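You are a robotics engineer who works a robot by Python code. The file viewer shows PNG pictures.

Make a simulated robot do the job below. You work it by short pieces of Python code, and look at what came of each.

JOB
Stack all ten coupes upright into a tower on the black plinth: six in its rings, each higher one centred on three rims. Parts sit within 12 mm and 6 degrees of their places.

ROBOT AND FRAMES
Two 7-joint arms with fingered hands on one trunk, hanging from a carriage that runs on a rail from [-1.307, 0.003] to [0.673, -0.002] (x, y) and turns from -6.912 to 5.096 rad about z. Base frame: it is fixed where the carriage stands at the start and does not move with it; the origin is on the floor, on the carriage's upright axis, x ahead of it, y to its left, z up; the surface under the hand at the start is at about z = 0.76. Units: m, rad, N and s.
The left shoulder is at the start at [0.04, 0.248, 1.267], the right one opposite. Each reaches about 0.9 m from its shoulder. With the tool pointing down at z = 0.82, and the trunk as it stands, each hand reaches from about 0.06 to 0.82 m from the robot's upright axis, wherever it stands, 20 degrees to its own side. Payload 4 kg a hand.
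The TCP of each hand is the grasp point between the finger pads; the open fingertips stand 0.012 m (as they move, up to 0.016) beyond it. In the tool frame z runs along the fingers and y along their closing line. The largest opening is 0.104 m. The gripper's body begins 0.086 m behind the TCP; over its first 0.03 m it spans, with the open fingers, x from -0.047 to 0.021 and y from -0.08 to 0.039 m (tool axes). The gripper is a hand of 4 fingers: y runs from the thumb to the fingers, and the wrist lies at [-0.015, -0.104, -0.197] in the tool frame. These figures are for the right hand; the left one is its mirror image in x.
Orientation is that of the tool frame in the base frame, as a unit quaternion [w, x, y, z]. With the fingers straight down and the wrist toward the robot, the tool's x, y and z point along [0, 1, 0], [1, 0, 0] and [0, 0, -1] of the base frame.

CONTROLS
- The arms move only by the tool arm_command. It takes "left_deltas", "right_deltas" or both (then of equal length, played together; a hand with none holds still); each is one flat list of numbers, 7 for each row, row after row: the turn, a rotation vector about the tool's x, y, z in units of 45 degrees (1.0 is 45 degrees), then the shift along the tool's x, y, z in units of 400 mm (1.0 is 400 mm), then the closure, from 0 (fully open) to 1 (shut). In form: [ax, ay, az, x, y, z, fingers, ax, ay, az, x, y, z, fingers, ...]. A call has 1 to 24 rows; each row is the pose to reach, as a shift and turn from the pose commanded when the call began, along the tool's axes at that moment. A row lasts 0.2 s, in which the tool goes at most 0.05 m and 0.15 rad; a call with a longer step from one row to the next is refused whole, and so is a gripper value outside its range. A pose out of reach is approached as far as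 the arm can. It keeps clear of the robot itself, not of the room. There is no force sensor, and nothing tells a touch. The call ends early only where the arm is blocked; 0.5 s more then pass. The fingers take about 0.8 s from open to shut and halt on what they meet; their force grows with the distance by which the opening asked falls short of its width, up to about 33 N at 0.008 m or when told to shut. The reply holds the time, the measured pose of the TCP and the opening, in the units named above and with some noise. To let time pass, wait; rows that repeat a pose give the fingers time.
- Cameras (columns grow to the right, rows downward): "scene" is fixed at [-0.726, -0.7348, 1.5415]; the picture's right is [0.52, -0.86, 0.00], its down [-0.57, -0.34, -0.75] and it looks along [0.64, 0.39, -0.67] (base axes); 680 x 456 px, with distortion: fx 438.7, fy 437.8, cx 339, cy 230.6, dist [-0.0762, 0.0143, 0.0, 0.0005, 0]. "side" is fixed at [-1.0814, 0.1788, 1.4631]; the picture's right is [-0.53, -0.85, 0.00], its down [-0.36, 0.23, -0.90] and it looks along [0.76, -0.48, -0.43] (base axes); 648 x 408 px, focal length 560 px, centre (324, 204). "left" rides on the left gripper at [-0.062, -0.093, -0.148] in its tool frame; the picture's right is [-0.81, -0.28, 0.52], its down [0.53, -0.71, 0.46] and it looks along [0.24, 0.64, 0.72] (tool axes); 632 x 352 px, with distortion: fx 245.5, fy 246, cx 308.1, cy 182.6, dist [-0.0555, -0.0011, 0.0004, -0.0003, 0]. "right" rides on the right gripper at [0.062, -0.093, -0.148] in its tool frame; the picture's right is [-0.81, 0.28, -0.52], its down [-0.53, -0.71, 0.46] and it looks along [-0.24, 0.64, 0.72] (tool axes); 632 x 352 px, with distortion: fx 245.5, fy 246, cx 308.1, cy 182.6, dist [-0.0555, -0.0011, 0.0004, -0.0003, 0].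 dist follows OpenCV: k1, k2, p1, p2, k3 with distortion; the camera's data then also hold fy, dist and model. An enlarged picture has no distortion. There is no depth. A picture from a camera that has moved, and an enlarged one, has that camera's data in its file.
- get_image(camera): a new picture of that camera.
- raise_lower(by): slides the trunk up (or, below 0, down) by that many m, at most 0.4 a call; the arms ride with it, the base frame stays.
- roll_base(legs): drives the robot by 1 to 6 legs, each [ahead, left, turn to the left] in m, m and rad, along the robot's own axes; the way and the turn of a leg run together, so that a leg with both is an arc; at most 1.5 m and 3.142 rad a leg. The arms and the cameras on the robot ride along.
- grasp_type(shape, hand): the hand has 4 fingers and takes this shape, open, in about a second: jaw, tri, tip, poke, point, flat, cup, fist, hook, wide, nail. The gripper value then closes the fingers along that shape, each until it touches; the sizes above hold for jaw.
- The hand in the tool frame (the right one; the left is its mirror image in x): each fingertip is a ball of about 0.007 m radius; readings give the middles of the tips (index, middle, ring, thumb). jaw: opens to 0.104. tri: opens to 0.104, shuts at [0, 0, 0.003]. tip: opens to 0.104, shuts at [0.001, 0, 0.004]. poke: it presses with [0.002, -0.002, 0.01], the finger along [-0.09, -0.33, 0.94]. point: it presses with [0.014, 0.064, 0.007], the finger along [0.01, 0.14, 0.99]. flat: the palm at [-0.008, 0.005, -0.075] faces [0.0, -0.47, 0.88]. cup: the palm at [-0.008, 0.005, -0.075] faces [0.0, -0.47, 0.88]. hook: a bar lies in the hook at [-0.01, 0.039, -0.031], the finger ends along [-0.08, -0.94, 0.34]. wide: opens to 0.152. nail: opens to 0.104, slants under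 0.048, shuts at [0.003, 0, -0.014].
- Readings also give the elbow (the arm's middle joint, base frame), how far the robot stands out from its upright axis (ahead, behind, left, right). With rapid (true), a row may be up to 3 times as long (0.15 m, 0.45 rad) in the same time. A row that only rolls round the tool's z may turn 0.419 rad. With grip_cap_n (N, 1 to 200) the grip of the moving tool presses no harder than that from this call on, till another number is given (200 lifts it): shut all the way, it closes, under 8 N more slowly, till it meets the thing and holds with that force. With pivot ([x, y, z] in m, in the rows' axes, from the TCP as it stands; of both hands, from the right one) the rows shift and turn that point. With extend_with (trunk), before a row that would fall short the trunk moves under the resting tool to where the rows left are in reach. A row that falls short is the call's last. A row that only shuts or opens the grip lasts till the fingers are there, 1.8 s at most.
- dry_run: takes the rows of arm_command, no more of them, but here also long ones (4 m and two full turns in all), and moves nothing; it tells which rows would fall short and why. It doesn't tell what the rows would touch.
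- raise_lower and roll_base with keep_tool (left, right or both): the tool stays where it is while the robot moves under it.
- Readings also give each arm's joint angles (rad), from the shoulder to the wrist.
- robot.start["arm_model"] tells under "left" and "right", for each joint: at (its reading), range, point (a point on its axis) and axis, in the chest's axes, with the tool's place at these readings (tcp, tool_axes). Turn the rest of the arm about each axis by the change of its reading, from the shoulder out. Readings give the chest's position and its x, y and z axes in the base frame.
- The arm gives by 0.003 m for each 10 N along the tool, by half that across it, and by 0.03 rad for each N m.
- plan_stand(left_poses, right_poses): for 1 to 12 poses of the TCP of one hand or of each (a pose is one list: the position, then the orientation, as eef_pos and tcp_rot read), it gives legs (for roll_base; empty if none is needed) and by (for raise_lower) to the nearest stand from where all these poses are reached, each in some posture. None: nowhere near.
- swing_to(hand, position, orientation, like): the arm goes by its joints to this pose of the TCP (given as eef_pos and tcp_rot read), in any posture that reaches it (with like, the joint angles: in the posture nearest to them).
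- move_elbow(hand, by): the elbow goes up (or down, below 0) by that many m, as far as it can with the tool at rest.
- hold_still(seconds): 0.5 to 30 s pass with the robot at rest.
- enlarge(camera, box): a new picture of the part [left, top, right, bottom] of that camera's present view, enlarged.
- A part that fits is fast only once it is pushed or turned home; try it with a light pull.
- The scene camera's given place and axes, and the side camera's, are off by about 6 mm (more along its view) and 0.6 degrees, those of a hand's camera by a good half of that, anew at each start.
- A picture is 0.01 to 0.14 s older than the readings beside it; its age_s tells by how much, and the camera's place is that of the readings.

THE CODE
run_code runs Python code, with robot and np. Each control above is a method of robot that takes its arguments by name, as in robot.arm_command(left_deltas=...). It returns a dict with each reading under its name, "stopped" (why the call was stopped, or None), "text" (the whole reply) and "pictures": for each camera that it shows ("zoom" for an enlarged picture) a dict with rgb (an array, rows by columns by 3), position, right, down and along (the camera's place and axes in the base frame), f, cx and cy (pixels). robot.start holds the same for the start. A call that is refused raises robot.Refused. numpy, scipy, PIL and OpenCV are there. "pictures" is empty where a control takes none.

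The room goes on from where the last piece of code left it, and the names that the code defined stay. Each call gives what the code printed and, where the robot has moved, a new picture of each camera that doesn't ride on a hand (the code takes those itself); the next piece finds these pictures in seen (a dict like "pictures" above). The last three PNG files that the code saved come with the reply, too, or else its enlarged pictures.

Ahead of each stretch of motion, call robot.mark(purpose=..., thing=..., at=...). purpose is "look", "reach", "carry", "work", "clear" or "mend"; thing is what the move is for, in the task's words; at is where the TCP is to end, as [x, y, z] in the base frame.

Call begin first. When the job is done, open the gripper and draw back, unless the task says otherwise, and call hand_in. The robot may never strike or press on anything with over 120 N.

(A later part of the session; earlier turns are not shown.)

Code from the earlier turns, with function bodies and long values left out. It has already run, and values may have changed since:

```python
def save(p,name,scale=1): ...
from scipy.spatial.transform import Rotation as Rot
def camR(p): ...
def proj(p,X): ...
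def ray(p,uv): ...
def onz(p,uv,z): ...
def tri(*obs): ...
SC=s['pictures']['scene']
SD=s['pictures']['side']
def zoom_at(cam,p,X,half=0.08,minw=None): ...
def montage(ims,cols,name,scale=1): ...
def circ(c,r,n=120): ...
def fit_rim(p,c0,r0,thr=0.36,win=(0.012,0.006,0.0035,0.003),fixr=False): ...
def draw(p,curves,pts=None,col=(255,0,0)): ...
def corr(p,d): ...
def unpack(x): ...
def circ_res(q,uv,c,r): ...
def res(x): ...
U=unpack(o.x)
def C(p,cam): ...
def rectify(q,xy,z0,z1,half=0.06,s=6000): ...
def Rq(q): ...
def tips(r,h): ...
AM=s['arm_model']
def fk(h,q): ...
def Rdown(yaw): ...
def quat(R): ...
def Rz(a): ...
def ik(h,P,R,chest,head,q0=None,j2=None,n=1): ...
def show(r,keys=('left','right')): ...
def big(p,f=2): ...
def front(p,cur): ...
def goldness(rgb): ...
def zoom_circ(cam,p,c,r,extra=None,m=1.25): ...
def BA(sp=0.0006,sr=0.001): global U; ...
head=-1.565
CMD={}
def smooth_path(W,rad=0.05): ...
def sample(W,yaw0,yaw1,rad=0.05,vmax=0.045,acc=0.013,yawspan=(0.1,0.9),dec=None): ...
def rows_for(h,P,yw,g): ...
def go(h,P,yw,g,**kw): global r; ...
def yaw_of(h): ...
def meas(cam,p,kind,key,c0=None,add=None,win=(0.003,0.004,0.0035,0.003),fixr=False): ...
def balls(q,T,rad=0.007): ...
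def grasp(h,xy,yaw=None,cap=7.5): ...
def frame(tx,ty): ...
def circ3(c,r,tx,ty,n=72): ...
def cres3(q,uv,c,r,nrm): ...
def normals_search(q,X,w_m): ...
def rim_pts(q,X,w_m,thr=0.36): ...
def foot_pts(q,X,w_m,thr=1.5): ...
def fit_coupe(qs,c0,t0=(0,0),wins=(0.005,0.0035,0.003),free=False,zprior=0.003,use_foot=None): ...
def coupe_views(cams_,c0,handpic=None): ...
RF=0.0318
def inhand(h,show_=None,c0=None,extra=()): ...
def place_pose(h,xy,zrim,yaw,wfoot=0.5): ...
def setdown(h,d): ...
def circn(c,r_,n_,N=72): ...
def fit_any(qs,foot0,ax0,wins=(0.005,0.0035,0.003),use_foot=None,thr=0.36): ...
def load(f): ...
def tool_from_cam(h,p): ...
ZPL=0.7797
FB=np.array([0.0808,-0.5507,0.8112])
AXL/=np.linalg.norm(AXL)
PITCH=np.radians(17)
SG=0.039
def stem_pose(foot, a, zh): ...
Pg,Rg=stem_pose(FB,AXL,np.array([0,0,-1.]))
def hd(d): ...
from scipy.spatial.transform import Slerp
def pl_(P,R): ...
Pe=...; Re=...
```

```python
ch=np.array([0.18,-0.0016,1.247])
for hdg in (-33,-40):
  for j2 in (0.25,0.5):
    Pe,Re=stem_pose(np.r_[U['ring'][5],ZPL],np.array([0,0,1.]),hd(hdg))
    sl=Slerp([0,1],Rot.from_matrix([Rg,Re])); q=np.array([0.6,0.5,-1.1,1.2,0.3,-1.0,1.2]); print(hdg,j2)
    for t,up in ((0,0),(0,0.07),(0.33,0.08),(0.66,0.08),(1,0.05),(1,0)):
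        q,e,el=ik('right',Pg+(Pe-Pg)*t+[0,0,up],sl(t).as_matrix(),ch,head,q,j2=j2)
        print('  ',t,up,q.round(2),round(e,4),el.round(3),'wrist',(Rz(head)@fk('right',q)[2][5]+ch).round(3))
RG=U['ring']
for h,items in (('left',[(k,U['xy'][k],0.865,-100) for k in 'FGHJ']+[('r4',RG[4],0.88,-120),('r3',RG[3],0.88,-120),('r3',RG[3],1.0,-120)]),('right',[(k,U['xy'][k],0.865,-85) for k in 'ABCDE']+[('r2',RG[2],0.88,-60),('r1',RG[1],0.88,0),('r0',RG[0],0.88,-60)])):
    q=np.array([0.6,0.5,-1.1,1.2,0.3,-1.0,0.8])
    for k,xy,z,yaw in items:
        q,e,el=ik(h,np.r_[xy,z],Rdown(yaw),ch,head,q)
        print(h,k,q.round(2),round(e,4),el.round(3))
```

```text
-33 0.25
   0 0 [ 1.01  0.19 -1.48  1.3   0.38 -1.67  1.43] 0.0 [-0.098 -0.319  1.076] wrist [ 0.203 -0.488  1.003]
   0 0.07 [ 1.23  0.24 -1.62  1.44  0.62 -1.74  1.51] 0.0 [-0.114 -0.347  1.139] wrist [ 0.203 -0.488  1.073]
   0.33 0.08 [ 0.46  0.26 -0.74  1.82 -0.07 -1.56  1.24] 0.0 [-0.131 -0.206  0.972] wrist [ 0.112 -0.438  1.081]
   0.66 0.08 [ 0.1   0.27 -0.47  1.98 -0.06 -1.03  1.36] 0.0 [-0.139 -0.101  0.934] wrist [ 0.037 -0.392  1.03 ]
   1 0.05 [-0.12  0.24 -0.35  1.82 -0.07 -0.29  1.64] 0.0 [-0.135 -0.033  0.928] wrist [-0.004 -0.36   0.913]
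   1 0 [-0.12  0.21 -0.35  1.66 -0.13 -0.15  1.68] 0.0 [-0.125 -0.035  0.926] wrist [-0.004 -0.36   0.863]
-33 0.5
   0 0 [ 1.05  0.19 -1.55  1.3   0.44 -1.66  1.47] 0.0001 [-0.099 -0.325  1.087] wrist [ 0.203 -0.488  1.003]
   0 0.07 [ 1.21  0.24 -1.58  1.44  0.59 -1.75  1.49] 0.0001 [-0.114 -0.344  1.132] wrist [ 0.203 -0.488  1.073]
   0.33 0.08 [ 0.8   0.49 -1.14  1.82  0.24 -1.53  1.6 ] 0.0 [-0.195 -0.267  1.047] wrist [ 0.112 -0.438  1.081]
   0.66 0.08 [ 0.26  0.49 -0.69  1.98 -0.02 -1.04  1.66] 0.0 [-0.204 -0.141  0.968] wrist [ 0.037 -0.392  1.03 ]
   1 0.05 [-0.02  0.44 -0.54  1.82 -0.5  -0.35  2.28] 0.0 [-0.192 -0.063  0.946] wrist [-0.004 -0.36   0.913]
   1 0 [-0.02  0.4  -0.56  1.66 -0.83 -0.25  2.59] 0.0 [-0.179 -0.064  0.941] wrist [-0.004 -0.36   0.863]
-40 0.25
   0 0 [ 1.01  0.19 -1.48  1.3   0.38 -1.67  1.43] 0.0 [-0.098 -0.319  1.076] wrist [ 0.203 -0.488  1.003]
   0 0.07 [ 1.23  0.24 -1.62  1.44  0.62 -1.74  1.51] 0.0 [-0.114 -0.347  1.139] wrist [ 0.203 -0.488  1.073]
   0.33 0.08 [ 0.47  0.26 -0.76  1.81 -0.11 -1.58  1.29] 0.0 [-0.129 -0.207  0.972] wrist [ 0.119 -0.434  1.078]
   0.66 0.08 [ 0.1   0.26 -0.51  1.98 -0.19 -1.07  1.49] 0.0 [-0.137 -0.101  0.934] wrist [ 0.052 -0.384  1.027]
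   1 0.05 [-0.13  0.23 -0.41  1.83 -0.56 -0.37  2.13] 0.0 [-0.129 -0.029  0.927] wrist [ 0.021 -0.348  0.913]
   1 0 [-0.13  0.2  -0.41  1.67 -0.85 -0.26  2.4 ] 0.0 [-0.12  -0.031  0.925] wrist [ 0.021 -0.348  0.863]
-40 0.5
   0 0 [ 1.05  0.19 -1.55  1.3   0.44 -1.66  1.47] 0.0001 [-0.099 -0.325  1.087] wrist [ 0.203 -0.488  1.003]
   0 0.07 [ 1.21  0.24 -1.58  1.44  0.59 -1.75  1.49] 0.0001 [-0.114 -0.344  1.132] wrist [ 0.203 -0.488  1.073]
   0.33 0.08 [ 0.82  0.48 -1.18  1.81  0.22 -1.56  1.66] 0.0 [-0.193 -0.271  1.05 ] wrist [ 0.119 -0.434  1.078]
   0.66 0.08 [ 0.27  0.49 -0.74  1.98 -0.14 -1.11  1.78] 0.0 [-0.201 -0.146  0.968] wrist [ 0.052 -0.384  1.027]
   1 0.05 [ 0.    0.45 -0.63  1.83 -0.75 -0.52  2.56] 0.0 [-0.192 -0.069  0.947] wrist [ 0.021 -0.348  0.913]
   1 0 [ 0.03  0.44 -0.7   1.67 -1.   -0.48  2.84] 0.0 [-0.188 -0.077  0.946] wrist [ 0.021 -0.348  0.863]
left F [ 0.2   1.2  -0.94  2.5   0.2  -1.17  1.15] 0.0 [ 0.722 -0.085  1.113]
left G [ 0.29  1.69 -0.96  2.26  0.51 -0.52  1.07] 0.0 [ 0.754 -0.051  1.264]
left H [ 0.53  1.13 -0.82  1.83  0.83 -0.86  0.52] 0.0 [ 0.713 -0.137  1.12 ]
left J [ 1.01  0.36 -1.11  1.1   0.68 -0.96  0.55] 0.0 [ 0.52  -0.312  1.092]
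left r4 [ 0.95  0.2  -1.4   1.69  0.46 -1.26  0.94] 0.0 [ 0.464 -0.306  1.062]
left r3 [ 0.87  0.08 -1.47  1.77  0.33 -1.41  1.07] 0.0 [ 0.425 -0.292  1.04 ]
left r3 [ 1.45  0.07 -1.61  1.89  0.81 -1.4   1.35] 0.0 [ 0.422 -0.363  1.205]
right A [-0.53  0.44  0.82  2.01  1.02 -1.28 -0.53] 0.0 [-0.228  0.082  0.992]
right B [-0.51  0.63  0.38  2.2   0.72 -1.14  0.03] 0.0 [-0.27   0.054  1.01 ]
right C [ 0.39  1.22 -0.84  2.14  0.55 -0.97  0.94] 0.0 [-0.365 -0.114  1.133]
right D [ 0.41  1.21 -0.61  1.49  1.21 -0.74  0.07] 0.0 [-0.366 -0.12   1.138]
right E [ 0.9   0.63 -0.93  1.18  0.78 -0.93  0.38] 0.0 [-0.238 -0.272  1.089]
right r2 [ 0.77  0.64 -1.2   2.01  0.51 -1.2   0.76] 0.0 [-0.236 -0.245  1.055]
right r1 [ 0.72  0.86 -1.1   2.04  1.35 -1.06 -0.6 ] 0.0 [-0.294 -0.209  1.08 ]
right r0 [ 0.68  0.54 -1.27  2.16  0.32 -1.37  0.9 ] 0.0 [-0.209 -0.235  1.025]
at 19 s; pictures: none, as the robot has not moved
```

```python
h='left'; P0=CMD[h][0]; G=np.r_[U['xy']['H']-[0.08,0],1.03]
robot.mark(purpose='clear',thing='coupe',at=[float(v) for v in G])
P,yw=sample([P0,np.r_[P0[:2],0.99],G],yaw_of(h),-95,rad=0.07)
g=np.clip(1-np.arange(len(P))/4,0,1)
go(h,P,yw,g)
robot.mark(purpose='mend',thing='coupe',at=[float(v) for v in Pg])
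r=robot.roll_base(legs=[[0,0.08,0]]); show(r)
r=robot.raise_lower(by=-0.09); show(r); print(r['chest axes'])
r=robot.grasp_type(shape='tri',hand='right'); print(r['right_fingertips'],r['right_gripper_width'])
chest=np.array(r['chest position']); head=np.arctan2(r['chest axes'][0][1],r['chest axes'][0][0])
Ph=Pg+[0,0,0.10]; q0=np.array(r['right_joint angles'])
q,e,el=ik('right',Ph,Rg,chest,head,np.array([1.2,0.24,-1.58,1.44,0.59,-1.75,1.49]),j2=0.3); print(q,e,el)
for t in np.linspace(0,1,11):
    p,R_,pts=fk('right',q0+(q-q0)*t); print('  ',(Rz(head)@p+chest).round(3),'tilt',np.degrees(np.arccos(min(1,-R_[2,2]))).round(0),'elbow',(Rz(head)@pts[3]+chest).round(3))
```

```text
left t 22.4 stopped None pos [0.4394, -0.5444, 1.0294] err mm [ 0.9  1.1 -0.6] rot [ 0.      0.     -0.0012] w 0.0976 elbow [0.6445, -0.1396, 1.2459] q [0.698, 1.208, -0.871, 1.941, 0.885, -1.002, 0.658] chest z 1.3374
t 24.0 stopped None
left [0.5184, -0.546, 1.0288] [0.0, 0.999, -0.044, 0.0] w 0.0976 q [0.698, 1.21, -0.871, 1.943, 0.885, -1.002, 0.658] elbow [0.7249, -0.141, 1.2475]
right [-0.3383, -0.3388, 1.1371] [-0.001, 1.0, 0.003, 0.0] w 0.1041 q [0.229, 2.536, -0.958, 2.262, 0.194, 0.164, 1.873] elbow [-0.2735, -0.0002, 1.5859]
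chest [0.1802, -0.0011, 1.3379]
t 25.9 stopped None
left [0.5181, -0.5462, 0.9405] [0.0, 0.999, -0.044, 0.001] w 0.0976 q [0.696, 1.208, -0.867, 1.943, 0.885, -1.005, 0.656] elbow [0.7261, -0.1408, 1.1529]
right [-0.3386, -0.3391, 1.0473] [-0.001, 1.0, 0.003, 0.0] w 0.1041 q [0.23, 2.534, -0.958, 2.26, 0.19, 0.166, 1.876] elbow [-0.2722, -0.0026, 1.4992]
chest [0.1808, -0.0011, 1.2477]
[[0.0047, -1.0, 0.0001], [1.0, 0.0047, 0.0], [0.0, 0.0001, 1.0]]
[[0.0085, 0.0582, 0.0038], [-0.0082, 0.0597, 0.0034], [-0.0251, -0.0075, -0.0515], [0.0002, -0.0588, 0.002]] 0.102
[ 1.316   0.2523 -1.6429  1.4801  0.7024 -1.7563  1.522 ] 2.3099779704999333e-05 [-0.1172 -0.3532  1.1643]
   [-0.338 -0.339  1.046] tilt 0.0 elbow [-0.273 -0.003  1.497]
   [-0.364 -0.378  1.018] tilt 8.0 elbow [-0.326  0.007  1.44 ]
   [-0.374 -0.414  0.978] tilt 13.0 elbow [-0.364  0.002  1.374]
   [-0.363 -0.45   0.931] tilt 15.0 elbow [-0.387 -0.021  1.307]
   [-0.328 -0.487  0.885] tilt 15.0 elbow [-0.393 -0.059  1.244]
   [-0.27  -0.522  0.848] tilt 12.0 elbow [-0.381 -0.11   1.191]
   [-0.196 -0.551  0.827] tilt 9.0 elbow [-0.353 -0.167  1.153]
   [-0.113 -0.572  0.823] tilt 5.0 elbow [-0.31  -0.227  1.132]
   [-0.03  -0.582  0.838] tilt 4.0 elbow [-0.254 -0.281  1.128]
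   [ 0.048 -0.58   0.868] tilt 10.0 elbow [-0.189 -0.325  1.14 ]
   [ 0.118 -0.566  0.912] tilt 19.0 elbow [-0.117 -0.353  1.164]
at 27 s; pictures: scene, side
```

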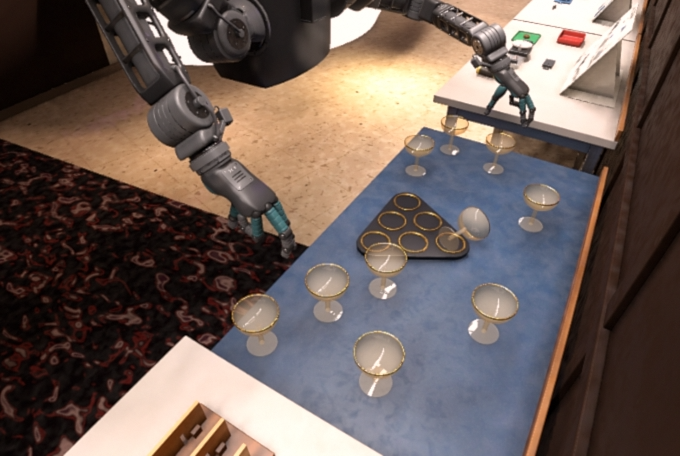

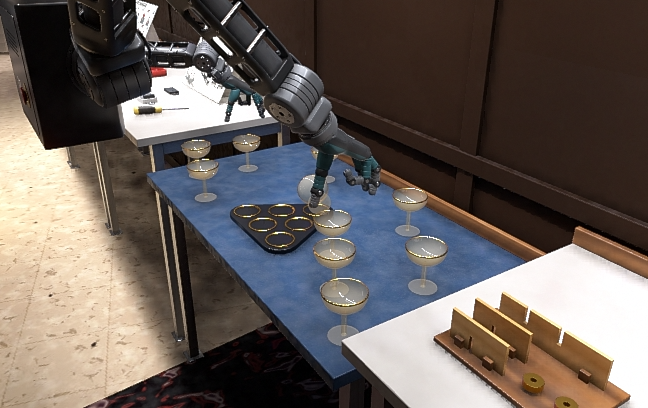

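```python
print(r['left_fingertips'],r['left_gripper_width'])
for h in ('left','right'):
    p=robot.get_image(camera=h)['pictures'][h]; P,R=tool_from_cam(h,p); print(h,P,r[h+'_eef_pos'],np.degrees(np.arctan2(R[1,1],R[0,1])),R[2])
print(Rz(head)@AM['right']['tcp']+chest, np.degrees(head))
CMD['right']=(np.array([-0.3385,-0.3390,1.047]),Rdown(-89.68))
CMD['left']=(np.array([0.5183,-0.546,0.940]),Rdown(-95.05))
def sample_R(W,R0,R1,rad=0.05,vmax=0.045,acc=0.013,span=(0.1,0.9),dec=None):
    ang=np.degrees(Rot.from_matrix(R0.T@R1).magnitude())+1e-9
    P,a=sample(W,0,ang,rad,vmax,acc,span,dec); sl=Slerp([0,1],Rot.from_matrix([R0,R1]))
    return P,[sl(np.clip(t/ang,0,1)).as_matrix() for t in a]
Pe,Re=stem_pose(np.r_[U['ring'][5],ZPL],np.array([0,0,1.]),hd(-37))
P0,R0_=CMD['right']
Ph=Pg-0.075*Rg[:,2]+[-0.012,0.005,0]
sl=Slerp([0,1],Rot.from_matrix([Rg,Re]))
Ps=[np.array([-0.1,-0.45,1.0]),np.r_[0.09,-0.555,0.95],Ph,Pg,Pg+[0,0,0.06]]+[Pg+(Pe-Pg)*t+[0,0,u] for t,u in((0.33,0.08),(0.66,0.08),(1,0.04),(1,0))]
Rs=[Slerp([0,1],Rot.from_matrix([R0_,Rg]))(0.5).as_matrix(),Rg,Rg,Rg,Rg]+[sl(t).as_matrix() for t in(0.33,0.66,1,1)]
d=robot.dry_run(right_deltas=rows_for('right',Ps,Rs,0)); print(d['text'])
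```

```text
[[-0.0097, 0.0569, 0.0027], [0.0086, 0.0577, 0.0047], [0.0254, -0.0069, -0.0544], [-0.0007, -0.0598, 0.0015]] 0.0976
left [ 0.5196 -0.5461  0.9396] [0.5191, -0.5454, 0.9401] -94.88712538506397 [ 0.0009  0.0024 -1.    ]
right [-0.3359 -0.3395  1.0455] [-0.3387, -0.3389, 1.0469] -89.69978000364904 [ 0.0009  0.002  -1.    ]
[-0.3375 -0.3387  1.0465] -89.73071181913548
right hand would fall short: row 2, 3, 4, 5, 6, 7, 8, 9 (row 2: joint 1, 2 at its end (1 is at the shoulder); short by 0.106 m and 0.122 rad; another posture of the arm reaches the last pose; with extend_with the robot looks for a place from which the rows are in reach)
right fingertips at the last pose, as now bent (base frame): [[0.071, -0.602, 0.826], [0.067, -0.6, 0.809], [0.058, -0.51, 0.811], [0.14, -0.505, 0.818]]
at 30 s; pictures: scene, side
```

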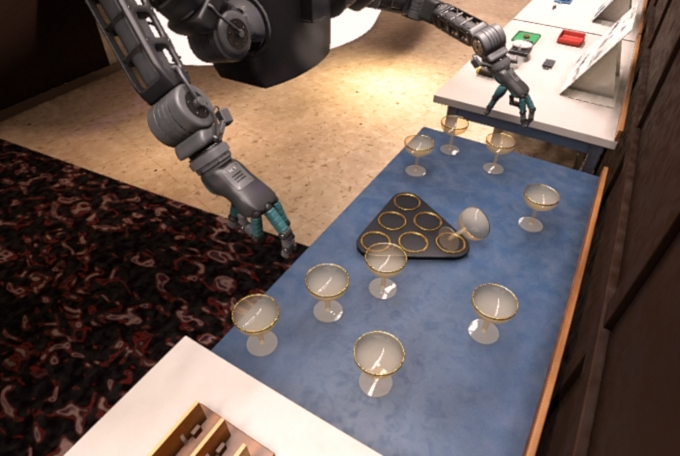

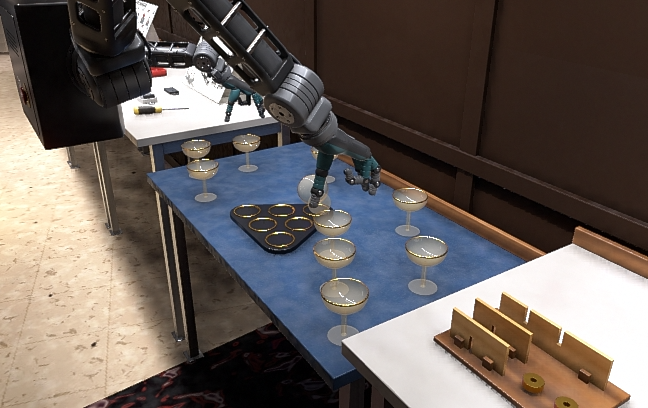

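```python
q0=np.array(r['right_joint angles'])
for Pm,f,j2 in (([-0.02,-0.5,1.02],0.6,0.6),([0.03,-0.52,1.02],0.8,0.5),([-0.05,-0.48,1.0],0.5,0.7)):
    Rm=Slerp([0,1],Rot.from_matrix([R0_,Rg]))(f).as_matrix()
    q,e,el=ik('right',Pm,Rm,chest,head,np.array([1.0,0.5,-1.2,1.8,0.59,-1.5,1.2]),j2=j2); print(Pm,q.round(2),e,el)
    for t in np.linspace(0,1,9):
        p,R_,pts=fk('right',q0+(q-q0)*t); print('  ',(Rz(head)@p+chest).round(3),'tilt',np.degrees(np.arccos(min(1,-R_[2,2]))).round(0),'elbow',(Rz(head)@pts[3]+chest).round(3))
```

```text
[-0.02, -0.5, 1.02] [ 0.74  0.64 -0.75  2.14  0.37 -1.98  0.94] 3.8937574678389325e-05 [-0.243  -0.2428  1.0603]
   [-0.338 -0.339  1.046] tilt 0.0 elbow [-0.273 -0.003  1.497]
   [-0.331 -0.394  1.02 ] tilt 9.0 elbow [-0.326 -0.004  1.442]
   [-0.315 -0.442  1.   ] tilt 16.0 elbow [-0.365 -0.015  1.377]
   [-0.289 -0.482  0.987] tilt 20.0 elbow [-0.387 -0.038  1.309]
   [-0.252 -0.512  0.979] tilt 21.0 elbow [-0.392 -0.07   1.241]
   [-0.204 -0.53   0.976] tilt 19.0 elbow [-0.379 -0.11   1.179]
   [-0.147 -0.535  0.981] tilt 15.0 elbow [-0.348 -0.154  1.126]
   [-0.084 -0.525  0.995] tilt 11.0 elbow [-0.302 -0.2    1.086]
   [-0.02 -0.5   1.02] tilt 11.0 elbow [-0.243 -0.243  1.06 ]
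[0.03, -0.52, 1.02] [ 1.92  0.56 -2.04  1.97  1.13 -1.52  1.66] 2.9320013330317682e-05 [-0.2155 -0.3193  1.3335]
   [-0.338 -0.339  1.046] tilt 0.0 elbow [-0.273 -0.003  1.497]
   [-0.347 -0.377  1.02 ] tilt 13.0 elbow [-0.33   0.026  1.428]
   [-0.326 -0.418  0.984] tilt 22.0 elbow [-0.37   0.022  1.35 ]
   [-0.272 -0.463  0.95 ] tilt 26.0 elbow [-0.39  -0.015  1.28 ]
   [-0.191 -0.502  0.932] tilt 28.0 elbow [-0.391 -0.078  1.231]
   [-0.103 -0.527  0.933] tilt 25.0 elbow [-0.371 -0.154  1.213]
   [-0.029 -0.533  0.949] tilt 17.0 elbow [-0.334 -0.229  1.228]
   [ 0.017 -0.527  0.977] tilt 7.0 elbow [-0.281 -0.287  1.271]
   [ 0.03 -0.52  1.02] tilt 15.0 elbow [-0.216 -0.319  1.333]
[-0.05, -0.48, 1.0] [ 0.55  0.73 -0.61  2.24  0.38 -1.88  0.88] 4.083765363281519e-05 [-0.27   -0.1969  1.0447]
   [-0.338 -0.339  1.046] tilt 0.0 elbow [-0.273 -0.003  1.497]
   [-0.323 -0.391  1.017] tilt 8.0 elbow [-0.324 -0.008  1.446]
   [-0.3   -0.436  0.998] tilt 15.0 elbow [-0.362 -0.02   1.386]
   [-0.271 -0.472  0.985] tilt 19.0 elbow [-0.385 -0.039  1.321]
   [-0.237 -0.498  0.978] tilt 20.0 elbow [-0.392 -0.064  1.254]
   [-0.196 -0.512  0.975] tilt 19.0 elbow [-0.384 -0.095  1.19 ]
   [-0.151 -0.514  0.977] tilt 16.0 elbow [-0.36  -0.128  1.132]
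   [-0.101 -0.503  0.985] tilt 11.0 elbow [-0.321 -0.163  1.083]
   [-0.05 -0.48  1.  ] tilt 10.0 elbow [-0.27  -0.197  1.045]
at 30 s; pictures: none, as the robot has not moved
```

```python
Pm=np.array([-0.03,-0.5,0.99]); Rm=Slerp([0,1],Rot.from_matrix([R0_,Rg]))(0.55).as_matrix()
q,e,el=ik('right',Pm,Rm,chest,head,np.array([0.7,0.8,-0.8,2.1,0.5,-1.7,1.0]),j2=0.85); print(q.round(2),e,el)
zmin=min((Rz(head)@fk('right',q0+(q-q0)*t)[0]+chest)[2] for t in np.linspace(0,1,21)); print(zmin)
assert zmin>0.92
robot.mark(purpose='mend',thing='coupe',at=[float(v) for v in Pg])
r=robot.swing_to(hand='right',position=[float(v) for v in Pm],orientation=quat(Rm),like=[float(v) for v in q]); show(r)
CMD['right']=(Pm,Rm)
Ps=[np.r_[0.09,-0.555,0.95],Ph,Pg,Pg+[0,0,0.06]]+[Pg+(Pe-Pg)*t+[0,0,u] for t,u in((0.33,0.08),(0.66,0.08),(1,0.04),(1,0))]
Rs=[Rg,Rg,Rg,Rg]+[sl(t).as_matrix() for t in(0.33,0.66,1,1)]
d=robot.dry_run(right_deltas=rows_for('right',Ps,Rs,0)); print(d['text'])
```

```text
[ 1.08  0.89 -1.21  2.15  0.64 -1.72  1.24] 3.366517080911641e-05 [-0.3014 -0.247   1.1504]
0.9492255846974937
t 34.0 stopped None
left [0.5192, -0.5456, 0.9402] [0.0, 0.999, -0.044, 0.001] w 0.0976 q [0.693, 1.208, -0.869, 1.941, 0.881, -1.0, 0.658] elbow [0.724, -0.1401, 1.1579]
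right [-0.0282, -0.5008, 0.991] [-0.019, 0.99, -0.105, -0.091] w 0.102 q [1.021, 0.874, -1.154, 2.145, 0.609, -1.74, 1.211] elbow [-0.2992, -0.2473, 1.1423]
chest [0.1799, -0.001, 1.2494]
every row is in reach
right fingertips at the last pose, as now bent (base frame): [[0.071, -0.602, 0.827], [0.067, -0.6, 0.81], [0.058, -0.511, 0.812], [0.139, -0.506, 0.819]]
at 34 s; pictures: scene, side
```

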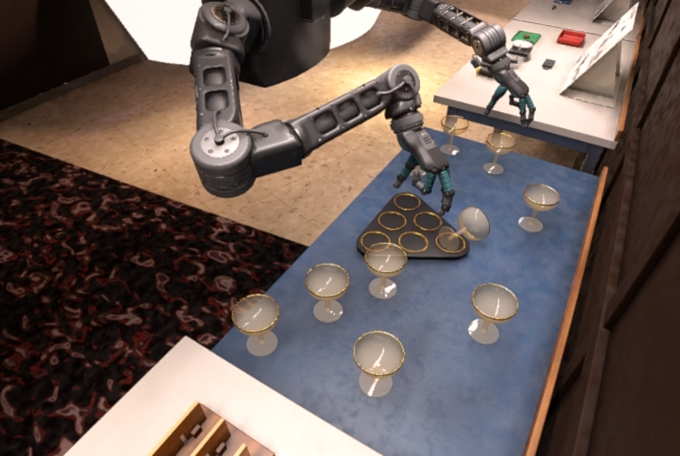

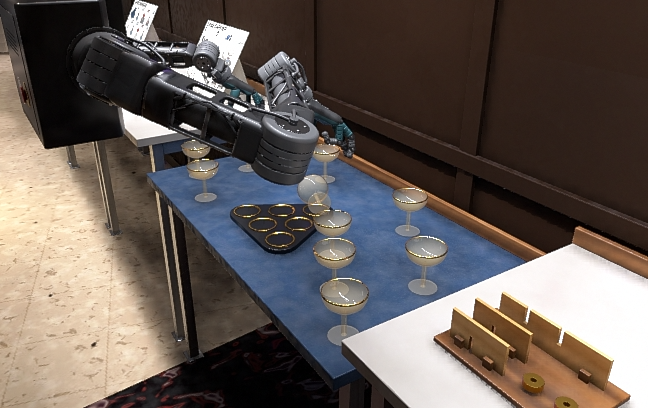

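```python
h='right'; P0,R0_=CMD[h]
P,Rs=sample_R([P0,Pg+[0,0,0.14],Pg+[0,0,0.05]],R0_,Rg,rad=0.07,span=(0,0.7))
g=np.minimum(0.62,np.arange(1,len(P)+1)*0.13)
go(h,P,Rs,g,grip_cap_n=12); print(r['right_fingertips'])
def views_any(cams_,foot,ax):
    qs=[]
    for cam in cams_:
        p={'scene':SC,'side':SD}.get(cam) or robot.get_image(camera=cam)['pictures'][cam]
        ex=np.vstack([circn(foot,0.034,ax,12),circn(foot+0.1015*ax,0.047,ax,12)])
        qs.append(C(zoom_circ(cam,p,foot+0.05*ax,0.02,ex,m=1.15),cam))
    return qs
qs=views_any(['right','scene','side'],FB,AXL)
ims=[balls(q,tips(r,'right')[[0,1,3]]) for q in qs]
ims=[draw(dict(q,rgb=im),[circn(FB,RF,AXL,40),circn(FB+0.104*AXL,0.044,AXL,40),FB+np.linspace(0.004,0.064,7)[:,None]*AXL],col=(0,255,0)) for q,im in zip(qs,ims)]
montage(ims,2,'a.png',1.2)
```

```text
right t 38.6 stopped None pos [0.1186, -0.5655, 0.8623] err mm [1.1 0.1 0.6] rot [ 0.0023  0.0004 -0.0035] w 0.0384 elbow [-0.1088, -0.3237, 1.0876] q [1.03, 0.22, -1.398, 1.403, 0.375, -1.775, 1.372] chest z 1.2485
[[0.0087, 0.0266, 0.0033], [-0.008, 0.0268, 0.004], [-0.0256, -0.0076, -0.0546], [-0.0004, -0.0278, 0.0033]]
at 40 s; pictures: scene, side, a.png
```

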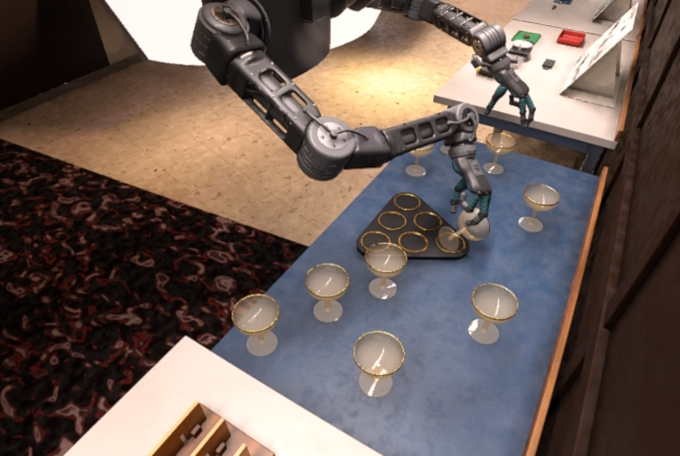

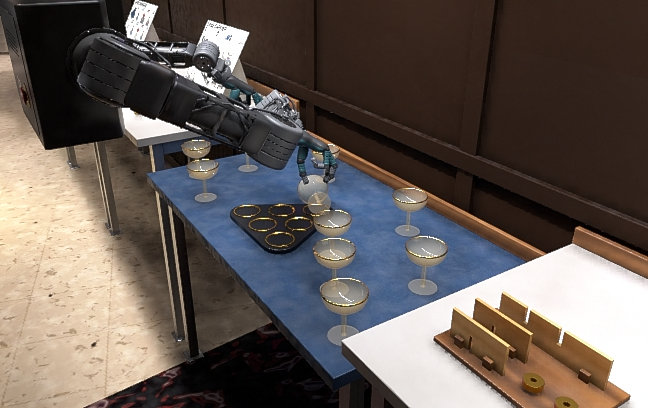

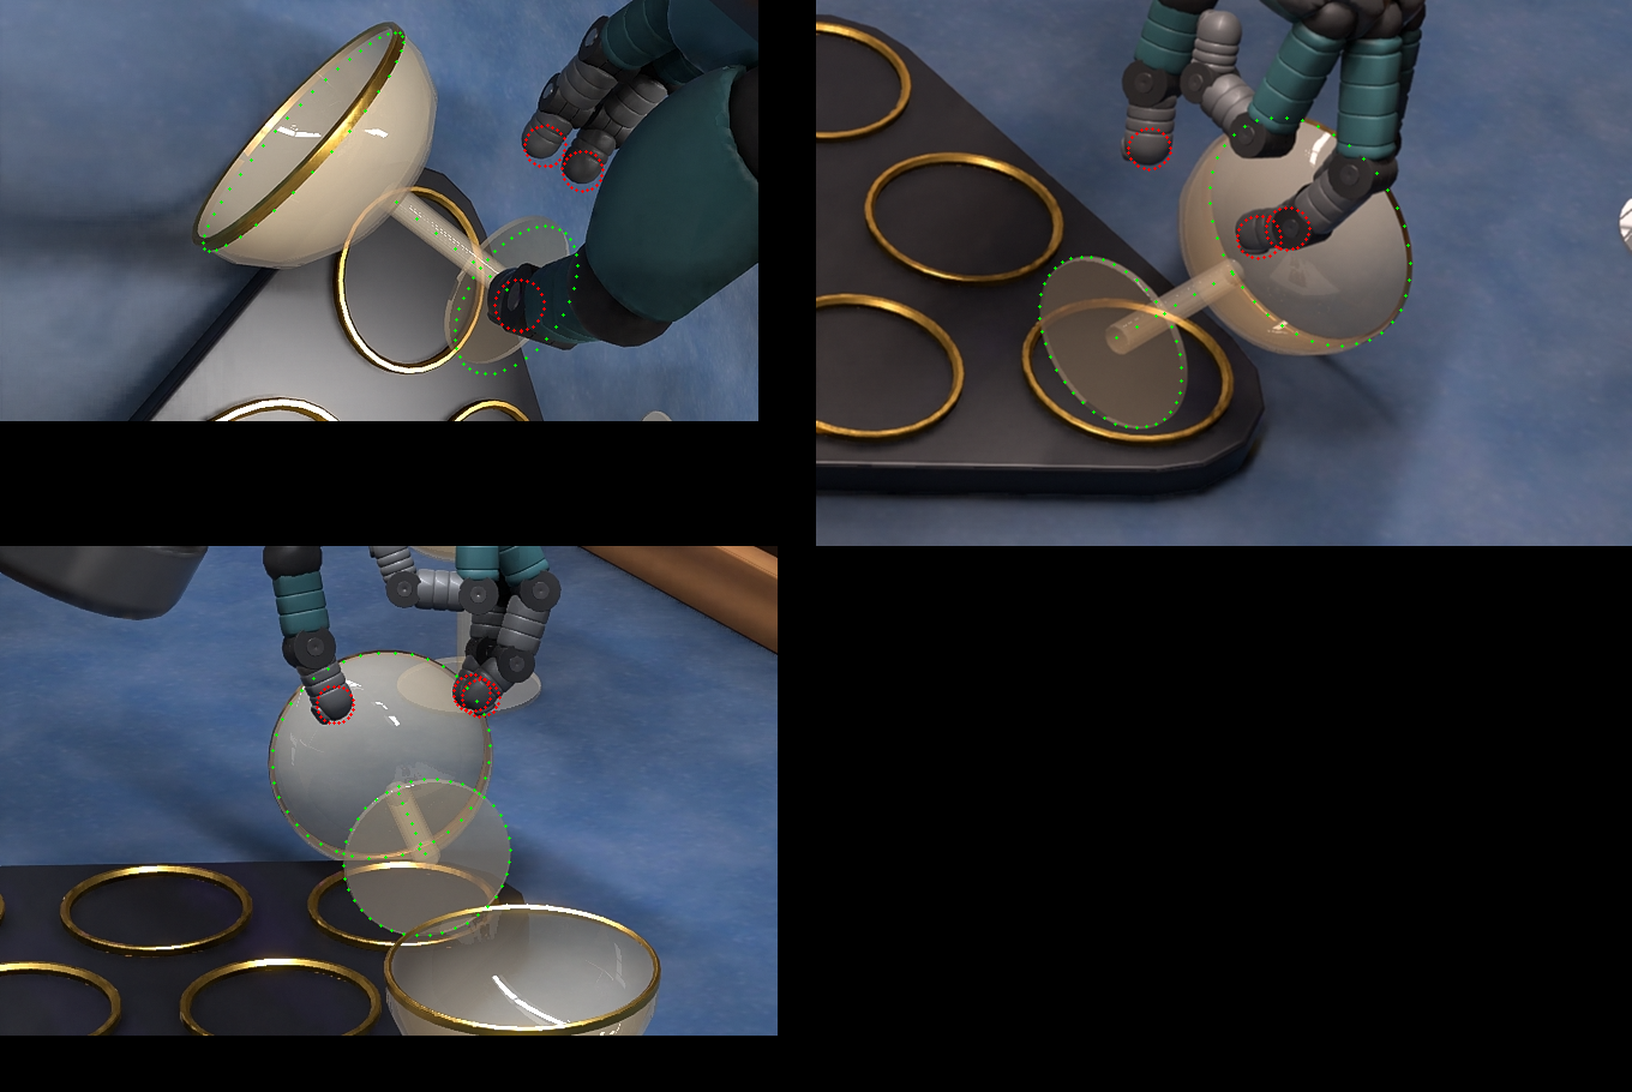

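```python
G=Pg+0.002*AXL+[-0.001,0,-0.0015]; P0=CMD[h][0]
robot.mark(purpose='mend',thing='coupe',at=[float(v) for v in G])
P,Rs=sample_R([P0,G],Rg,Rg,acc=0.01,dec=0.007)
P=np.vstack([P,G,G,G]); Rs=Rs+[Rg]*3; g=np.r_[np.full(len(P)-3,0.62),0.72,0.82,0.952]
go(h,P,Rs,g,grip_cap_n=12); print(r['right_fingertips'])
qs=views_any(['right','scene','side'],FB,AXL)
ims=[draw(q,[circn(FB,RF,AXL,40),circn(FB+0.104*AXL,0.044,AXL,40),FB+np.linspace(0.004,0.064,7)[:,None]*AXL],col=(0,255,0)) for q in qs]
montage(ims,2,'a.png',1.2)
```

```text
right t 43.1 stopped None pos [0.1186, -0.5662, 0.8101] err mm [ 0.2  0.1 -0. ] rot [ 0.0007  0.0028 -0.0032] w 0.0102 elbow [-0.0945, -0.3124, 1.071] q [0.983, 0.183, -1.449, 1.29, 0.342, -1.672, 1.407] chest z 1.2489
[[0.0092, 0.0104, 0.0038], [-0.0086, 0.0111, 0.0033], [-0.0249, -0.0069, -0.0568], [0.0004, -0.0113, 0.0019]]
at 44 s; pictures: scene, side, a.png
```

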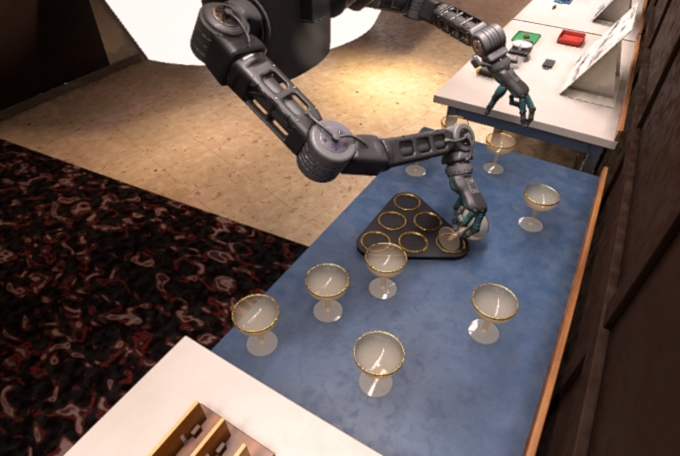

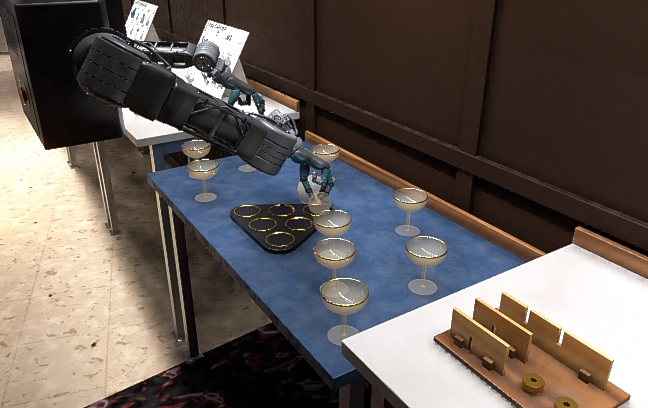

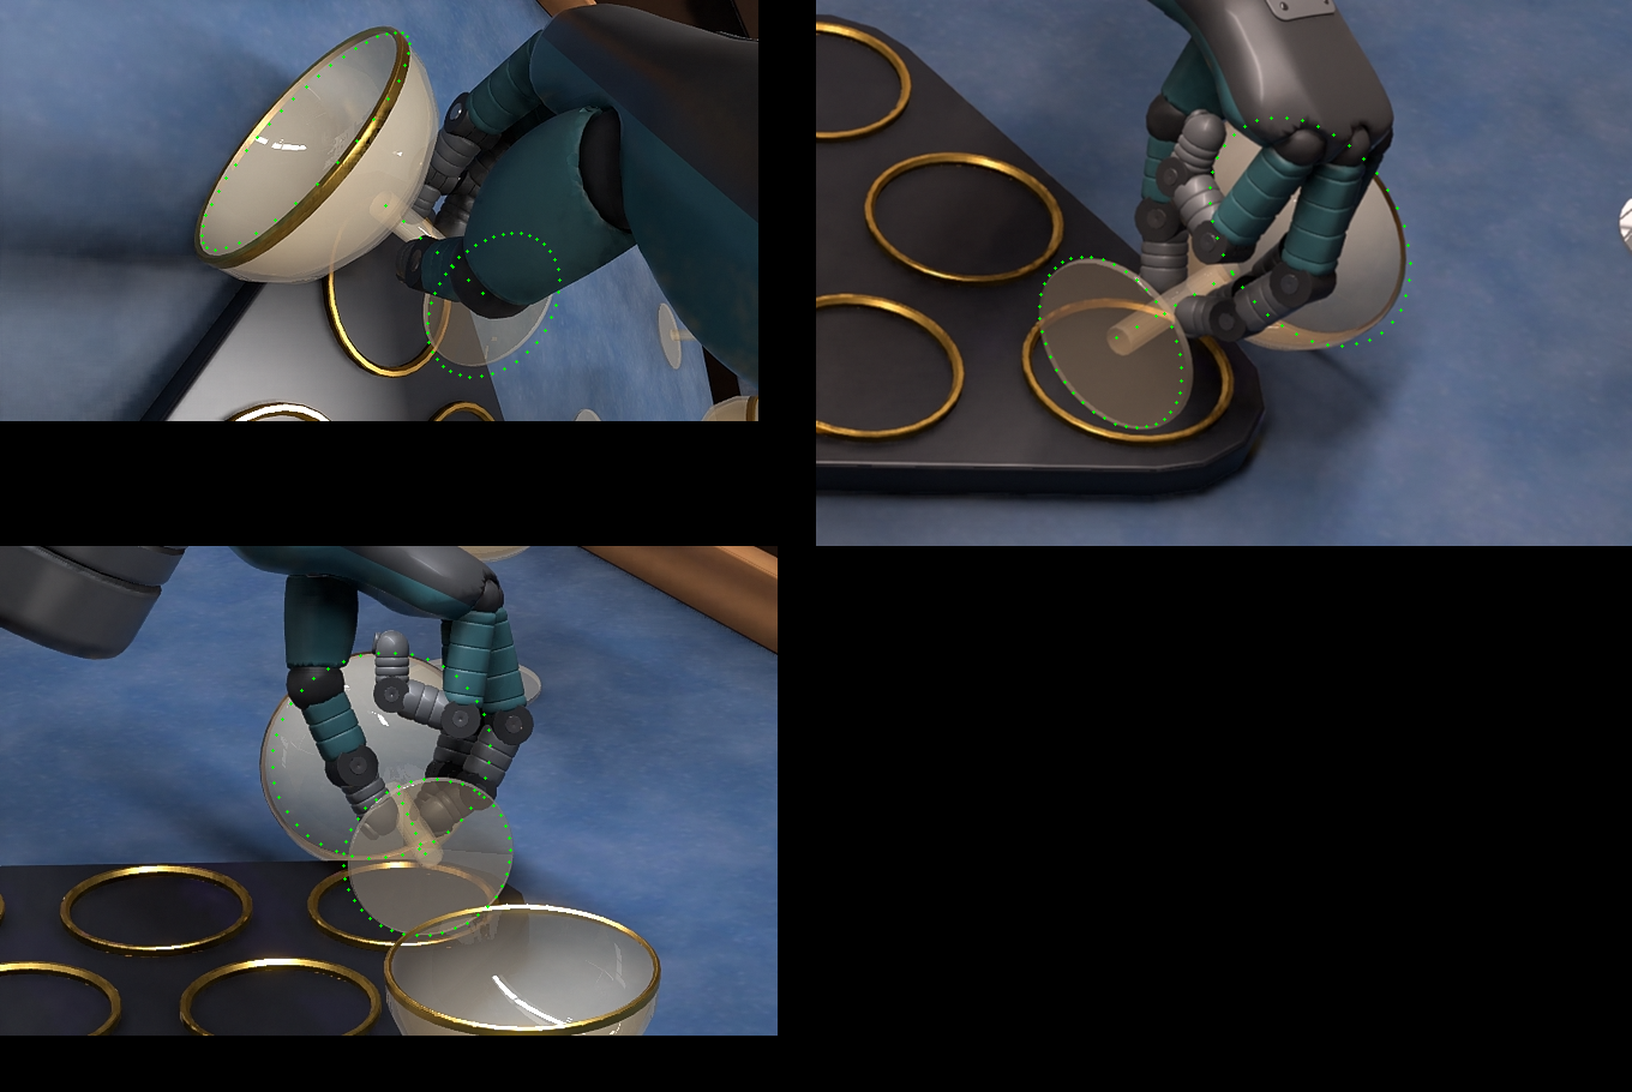

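```python
def hand_zoom(h,box): return robot.enlarge(camera=h,box=box)['pictures']['zoom']
BOX=[120,120,440,298]
a0=hand_zoom('right',BOX)
robot.mark(purpose='mend',thing='coupe',at=[float(v) for v in Pe])
P0=CMD[h][0]; P,Rs=sample_R([P0,P0+[0,0,0.025]],Rg,Rg,acc=0.006)
go(h,P,Rs,0.952); print(r['right_fingertips'])
a1=hand_zoom('right',BOX)
qs=views_any(['right','scene','side'],FB+[0,0,0.025],AXL)
F2,A2,ims=fit_any(qs,FB+[0,0,0.025]+0.0015*AXL,AXL)
montage([a0,a1]+ims,2,'a.png',1.1)
```

```text
right t 47.9 stopped None pos [0.1183, -0.5665, 0.836] err mm [-0.1 -0.2  0.9] rot [ 0.0007  0.0028 -0.0032] w 0.0095 elbow [-0.1046, -0.3202, 1.0777] q [1.004, 0.201, -1.422, 1.346, 0.356, -1.721, 1.388] chest z 1.2489
[[0.0086, 0.0098, 0.0038], [-0.0086, 0.0111, 0.0033], [-0.0245, -0.0045, -0.0657], [-0.0007, -0.01, 0.0015]]
foot [ 0.0821 -0.554   0.8357] axis [ 0.944  -0.3261 -0.0507] rim [ 0.1779 -0.5871  0.8305] [(48, 43), (0, 69), (0, 77)] med 0.25114443785448276
at 49 s; pictures: scene, side, a.png
```

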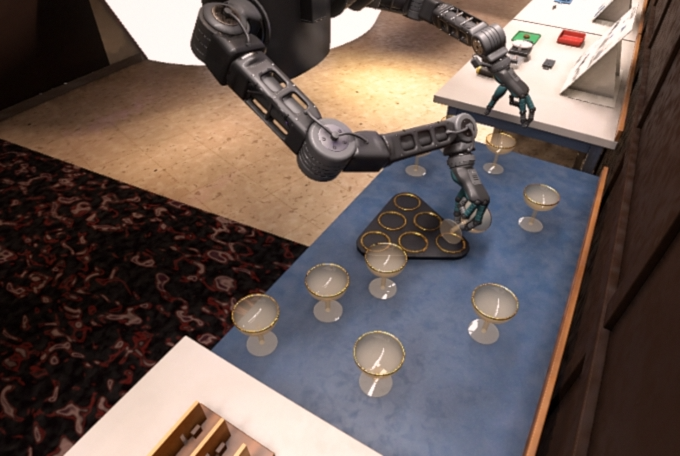

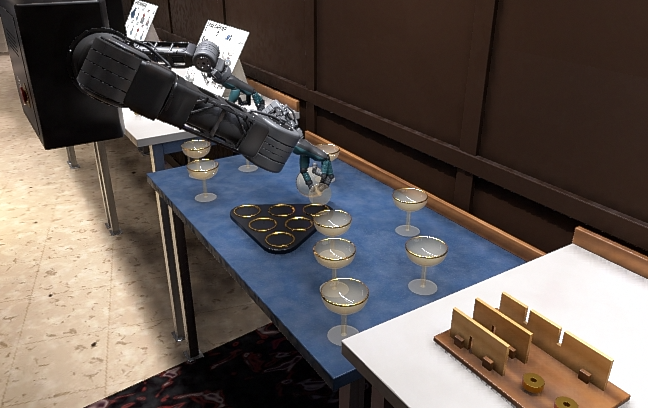

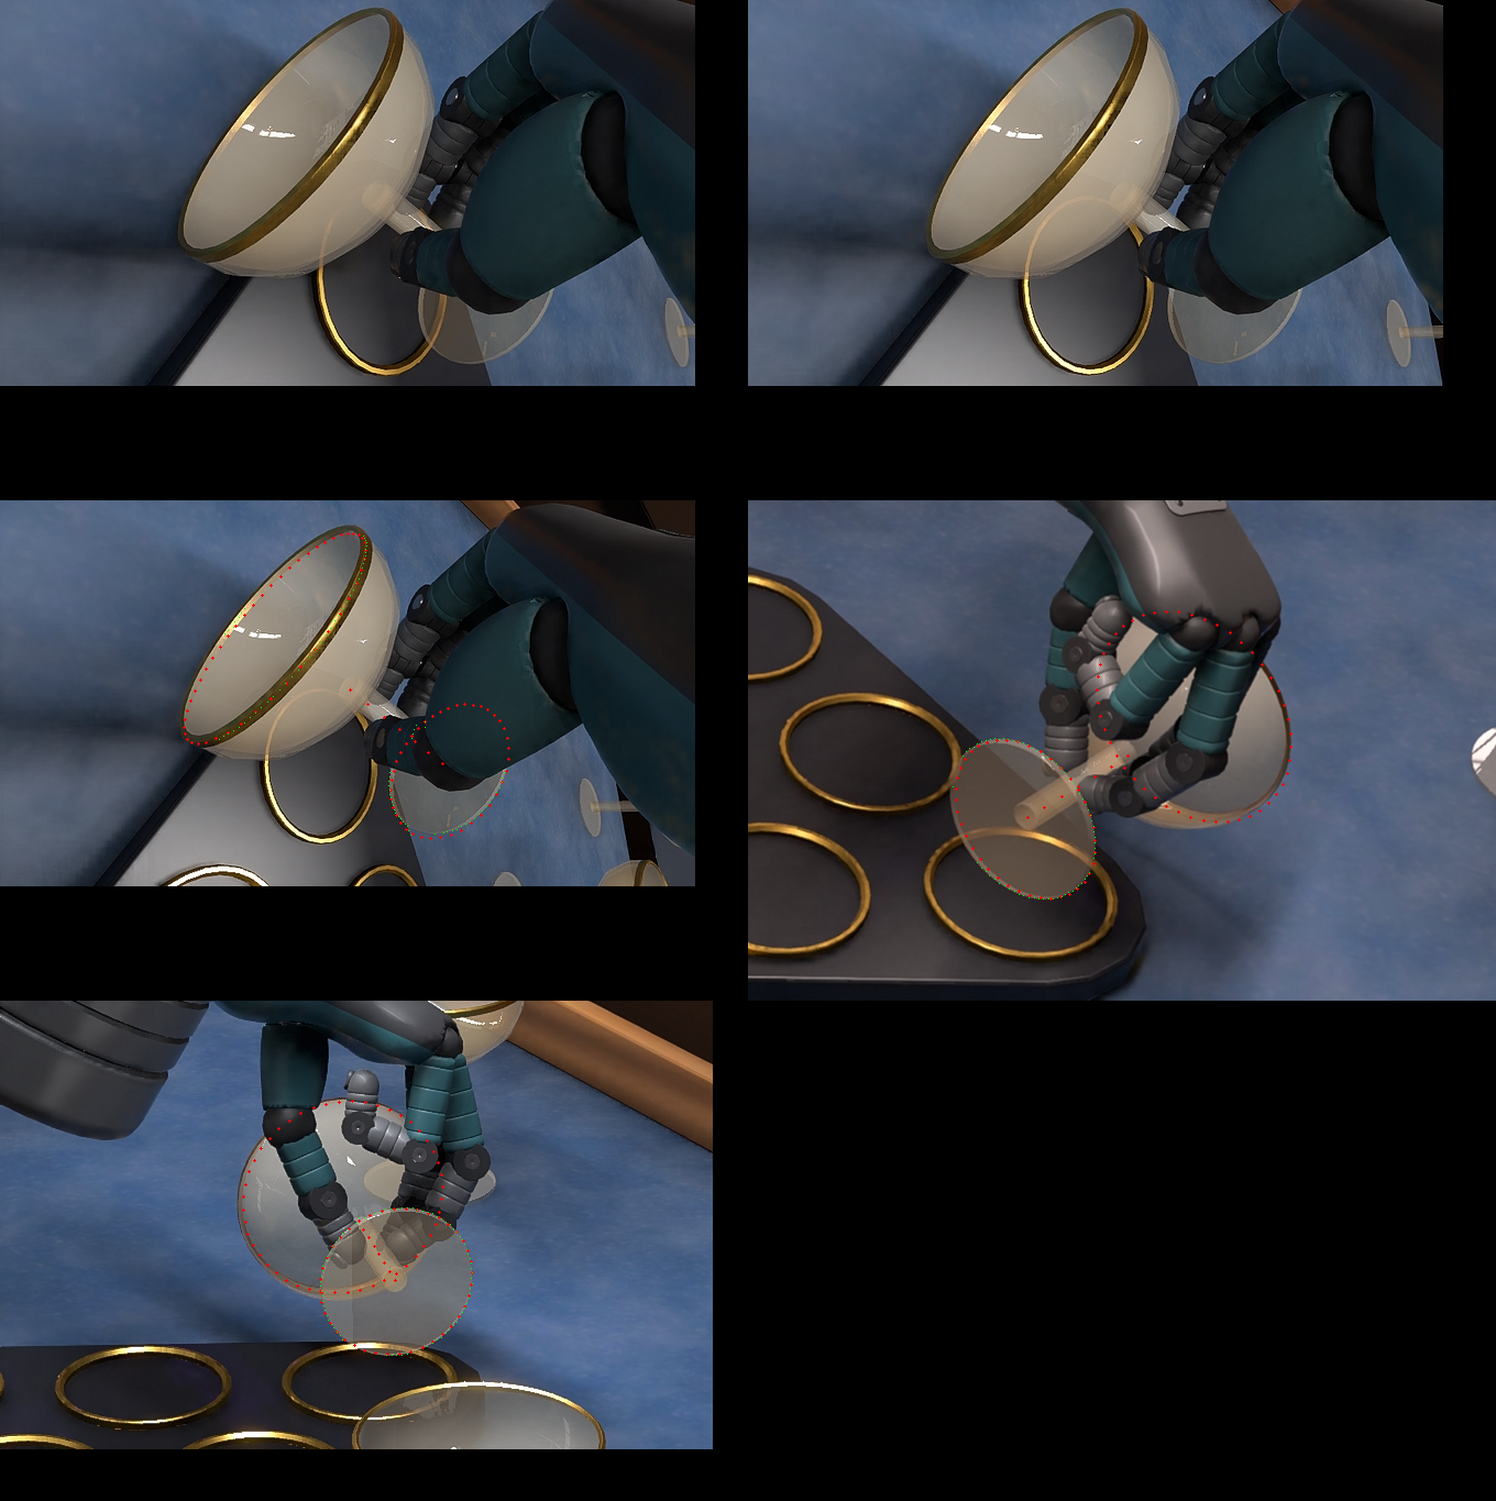

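```python
P0,R0_=CMD[h]
a_t=R0_.T@A2; f_t=R0_.T@(F2-P0)   # axis and foot (mid-thickness) in the tool frame
def upright(Rn,a_t):
    a=Rn@a_t; v=np.cross(a,[0,0,1.]); s_=np.linalg.norm(v)
    return Rot.from_rotvec(v/s_*np.arctan2(s_,a[2])).as_matrix()@Rn
Re2=upright(Re,a_t); Pe2=np.r_[U['ring'][5],ZPL+0.0013]-Re2@f_t
print(Pe2,Re2, np.degrees(np.arcsin(-Re2[2,2])))
W=[P0,np.r_[P0[:2],0.875],np.r_[Pe2[:2],0.885],Pe2+[0,0,0.025]]
P,Rs=sample_R(W,R0_,Re2,rad=0.02,vmax=0.012,acc=0.006,span=(0.08,0.95))
print(len(P))
d=robot.dry_run(right_deltas=rows_for('right',P,Rs,0.952)); print(d['text'])
assert 'every row' in d['text']
go(h,P,Rs,0.952)
c0=CMD[h][0]+Re2@(f_t+0.1028*a_t)
qs=coupe_views(['right','scene','side'],c0)
for sel in ([0],[1,2],[0,1,2]):
    o_,ims=fit_coupe([qs[i] for i in sel],c0); print(sel,o_)
print(c0,U['ring'][5]); montage(ims,2,'a.png',1.1)
```

```text
[ 0.1021 -0.5526  0.8193] [[ 0.1922 -0.6007  0.776 ]
 [-0.2073 -0.7978 -0.5662]
 [ 0.9592 -0.0521 -0.2778]] 16.130613400775974
18
every row is in reach
right fingertips at the last pose, as now bent (base frame): [[0.101, -0.565, 0.85], [0.096, -0.561, 0.834], [0.048, -0.507, 0.839], [0.109, -0.546, 0.843]]
right t 55.6 stopped None pos [0.1032, -0.5529, 0.8438] err mm [ 1.1 -0.3 -0.5] rot [-0.0027 -0.0031  0.0045] w 0.0094 elbow [-0.2191, -0.0947, 0.9661] q [0.112, 0.553, -0.782, 1.751, -0.805, -0.503, 2.815] chest z 1.2485
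[0] {'rim': array([ 0.1028, -0.549 ,  0.9087]), 'foot': array([ 0.1031, -0.5561,  0.8074]), 'tilt': array([-0.1863,  4.0197]), 'DF': np.float64(0.1015000107821467), 'RF': np.float64(0.031800012725506546), 'n': [(113, 51)], 'med': np.float64(0.19018830776238943)}
[1, 2] {'rim': array([ 0.106, -0.55 ,  0.909]), 'foot': array([ 0.1067, -0.5562,  0.8077]), 'tilt': array([-0.4177,  3.4962]), 'DF': np.float64(0.10150003544943857), 'RF': np.float64(0.03180001108257929), 'n': [(101, 58), (87, 20)], 'med': np.float64(0.19481397415087795)}
[0, 1, 2] {'rim': array([ 0.1048, -0.55  ,  0.9091]), 'foot': array([ 0.1037, -0.5566,  0.8078]), 'tilt': array([0.6018, 3.7591]), 'DF': np.float64(0.10150001548830669), 'RF': np.float64(0.03179996160562845), 'n': [(80, 45), (104, 48), (86, 22)], 'med': np.float64(0.46846725437404546)}
[ 0.1031 -0.5536  0.9088] [ 0.1031 -0.5536]
at 57 s; pictures: scene, side, a.png
```

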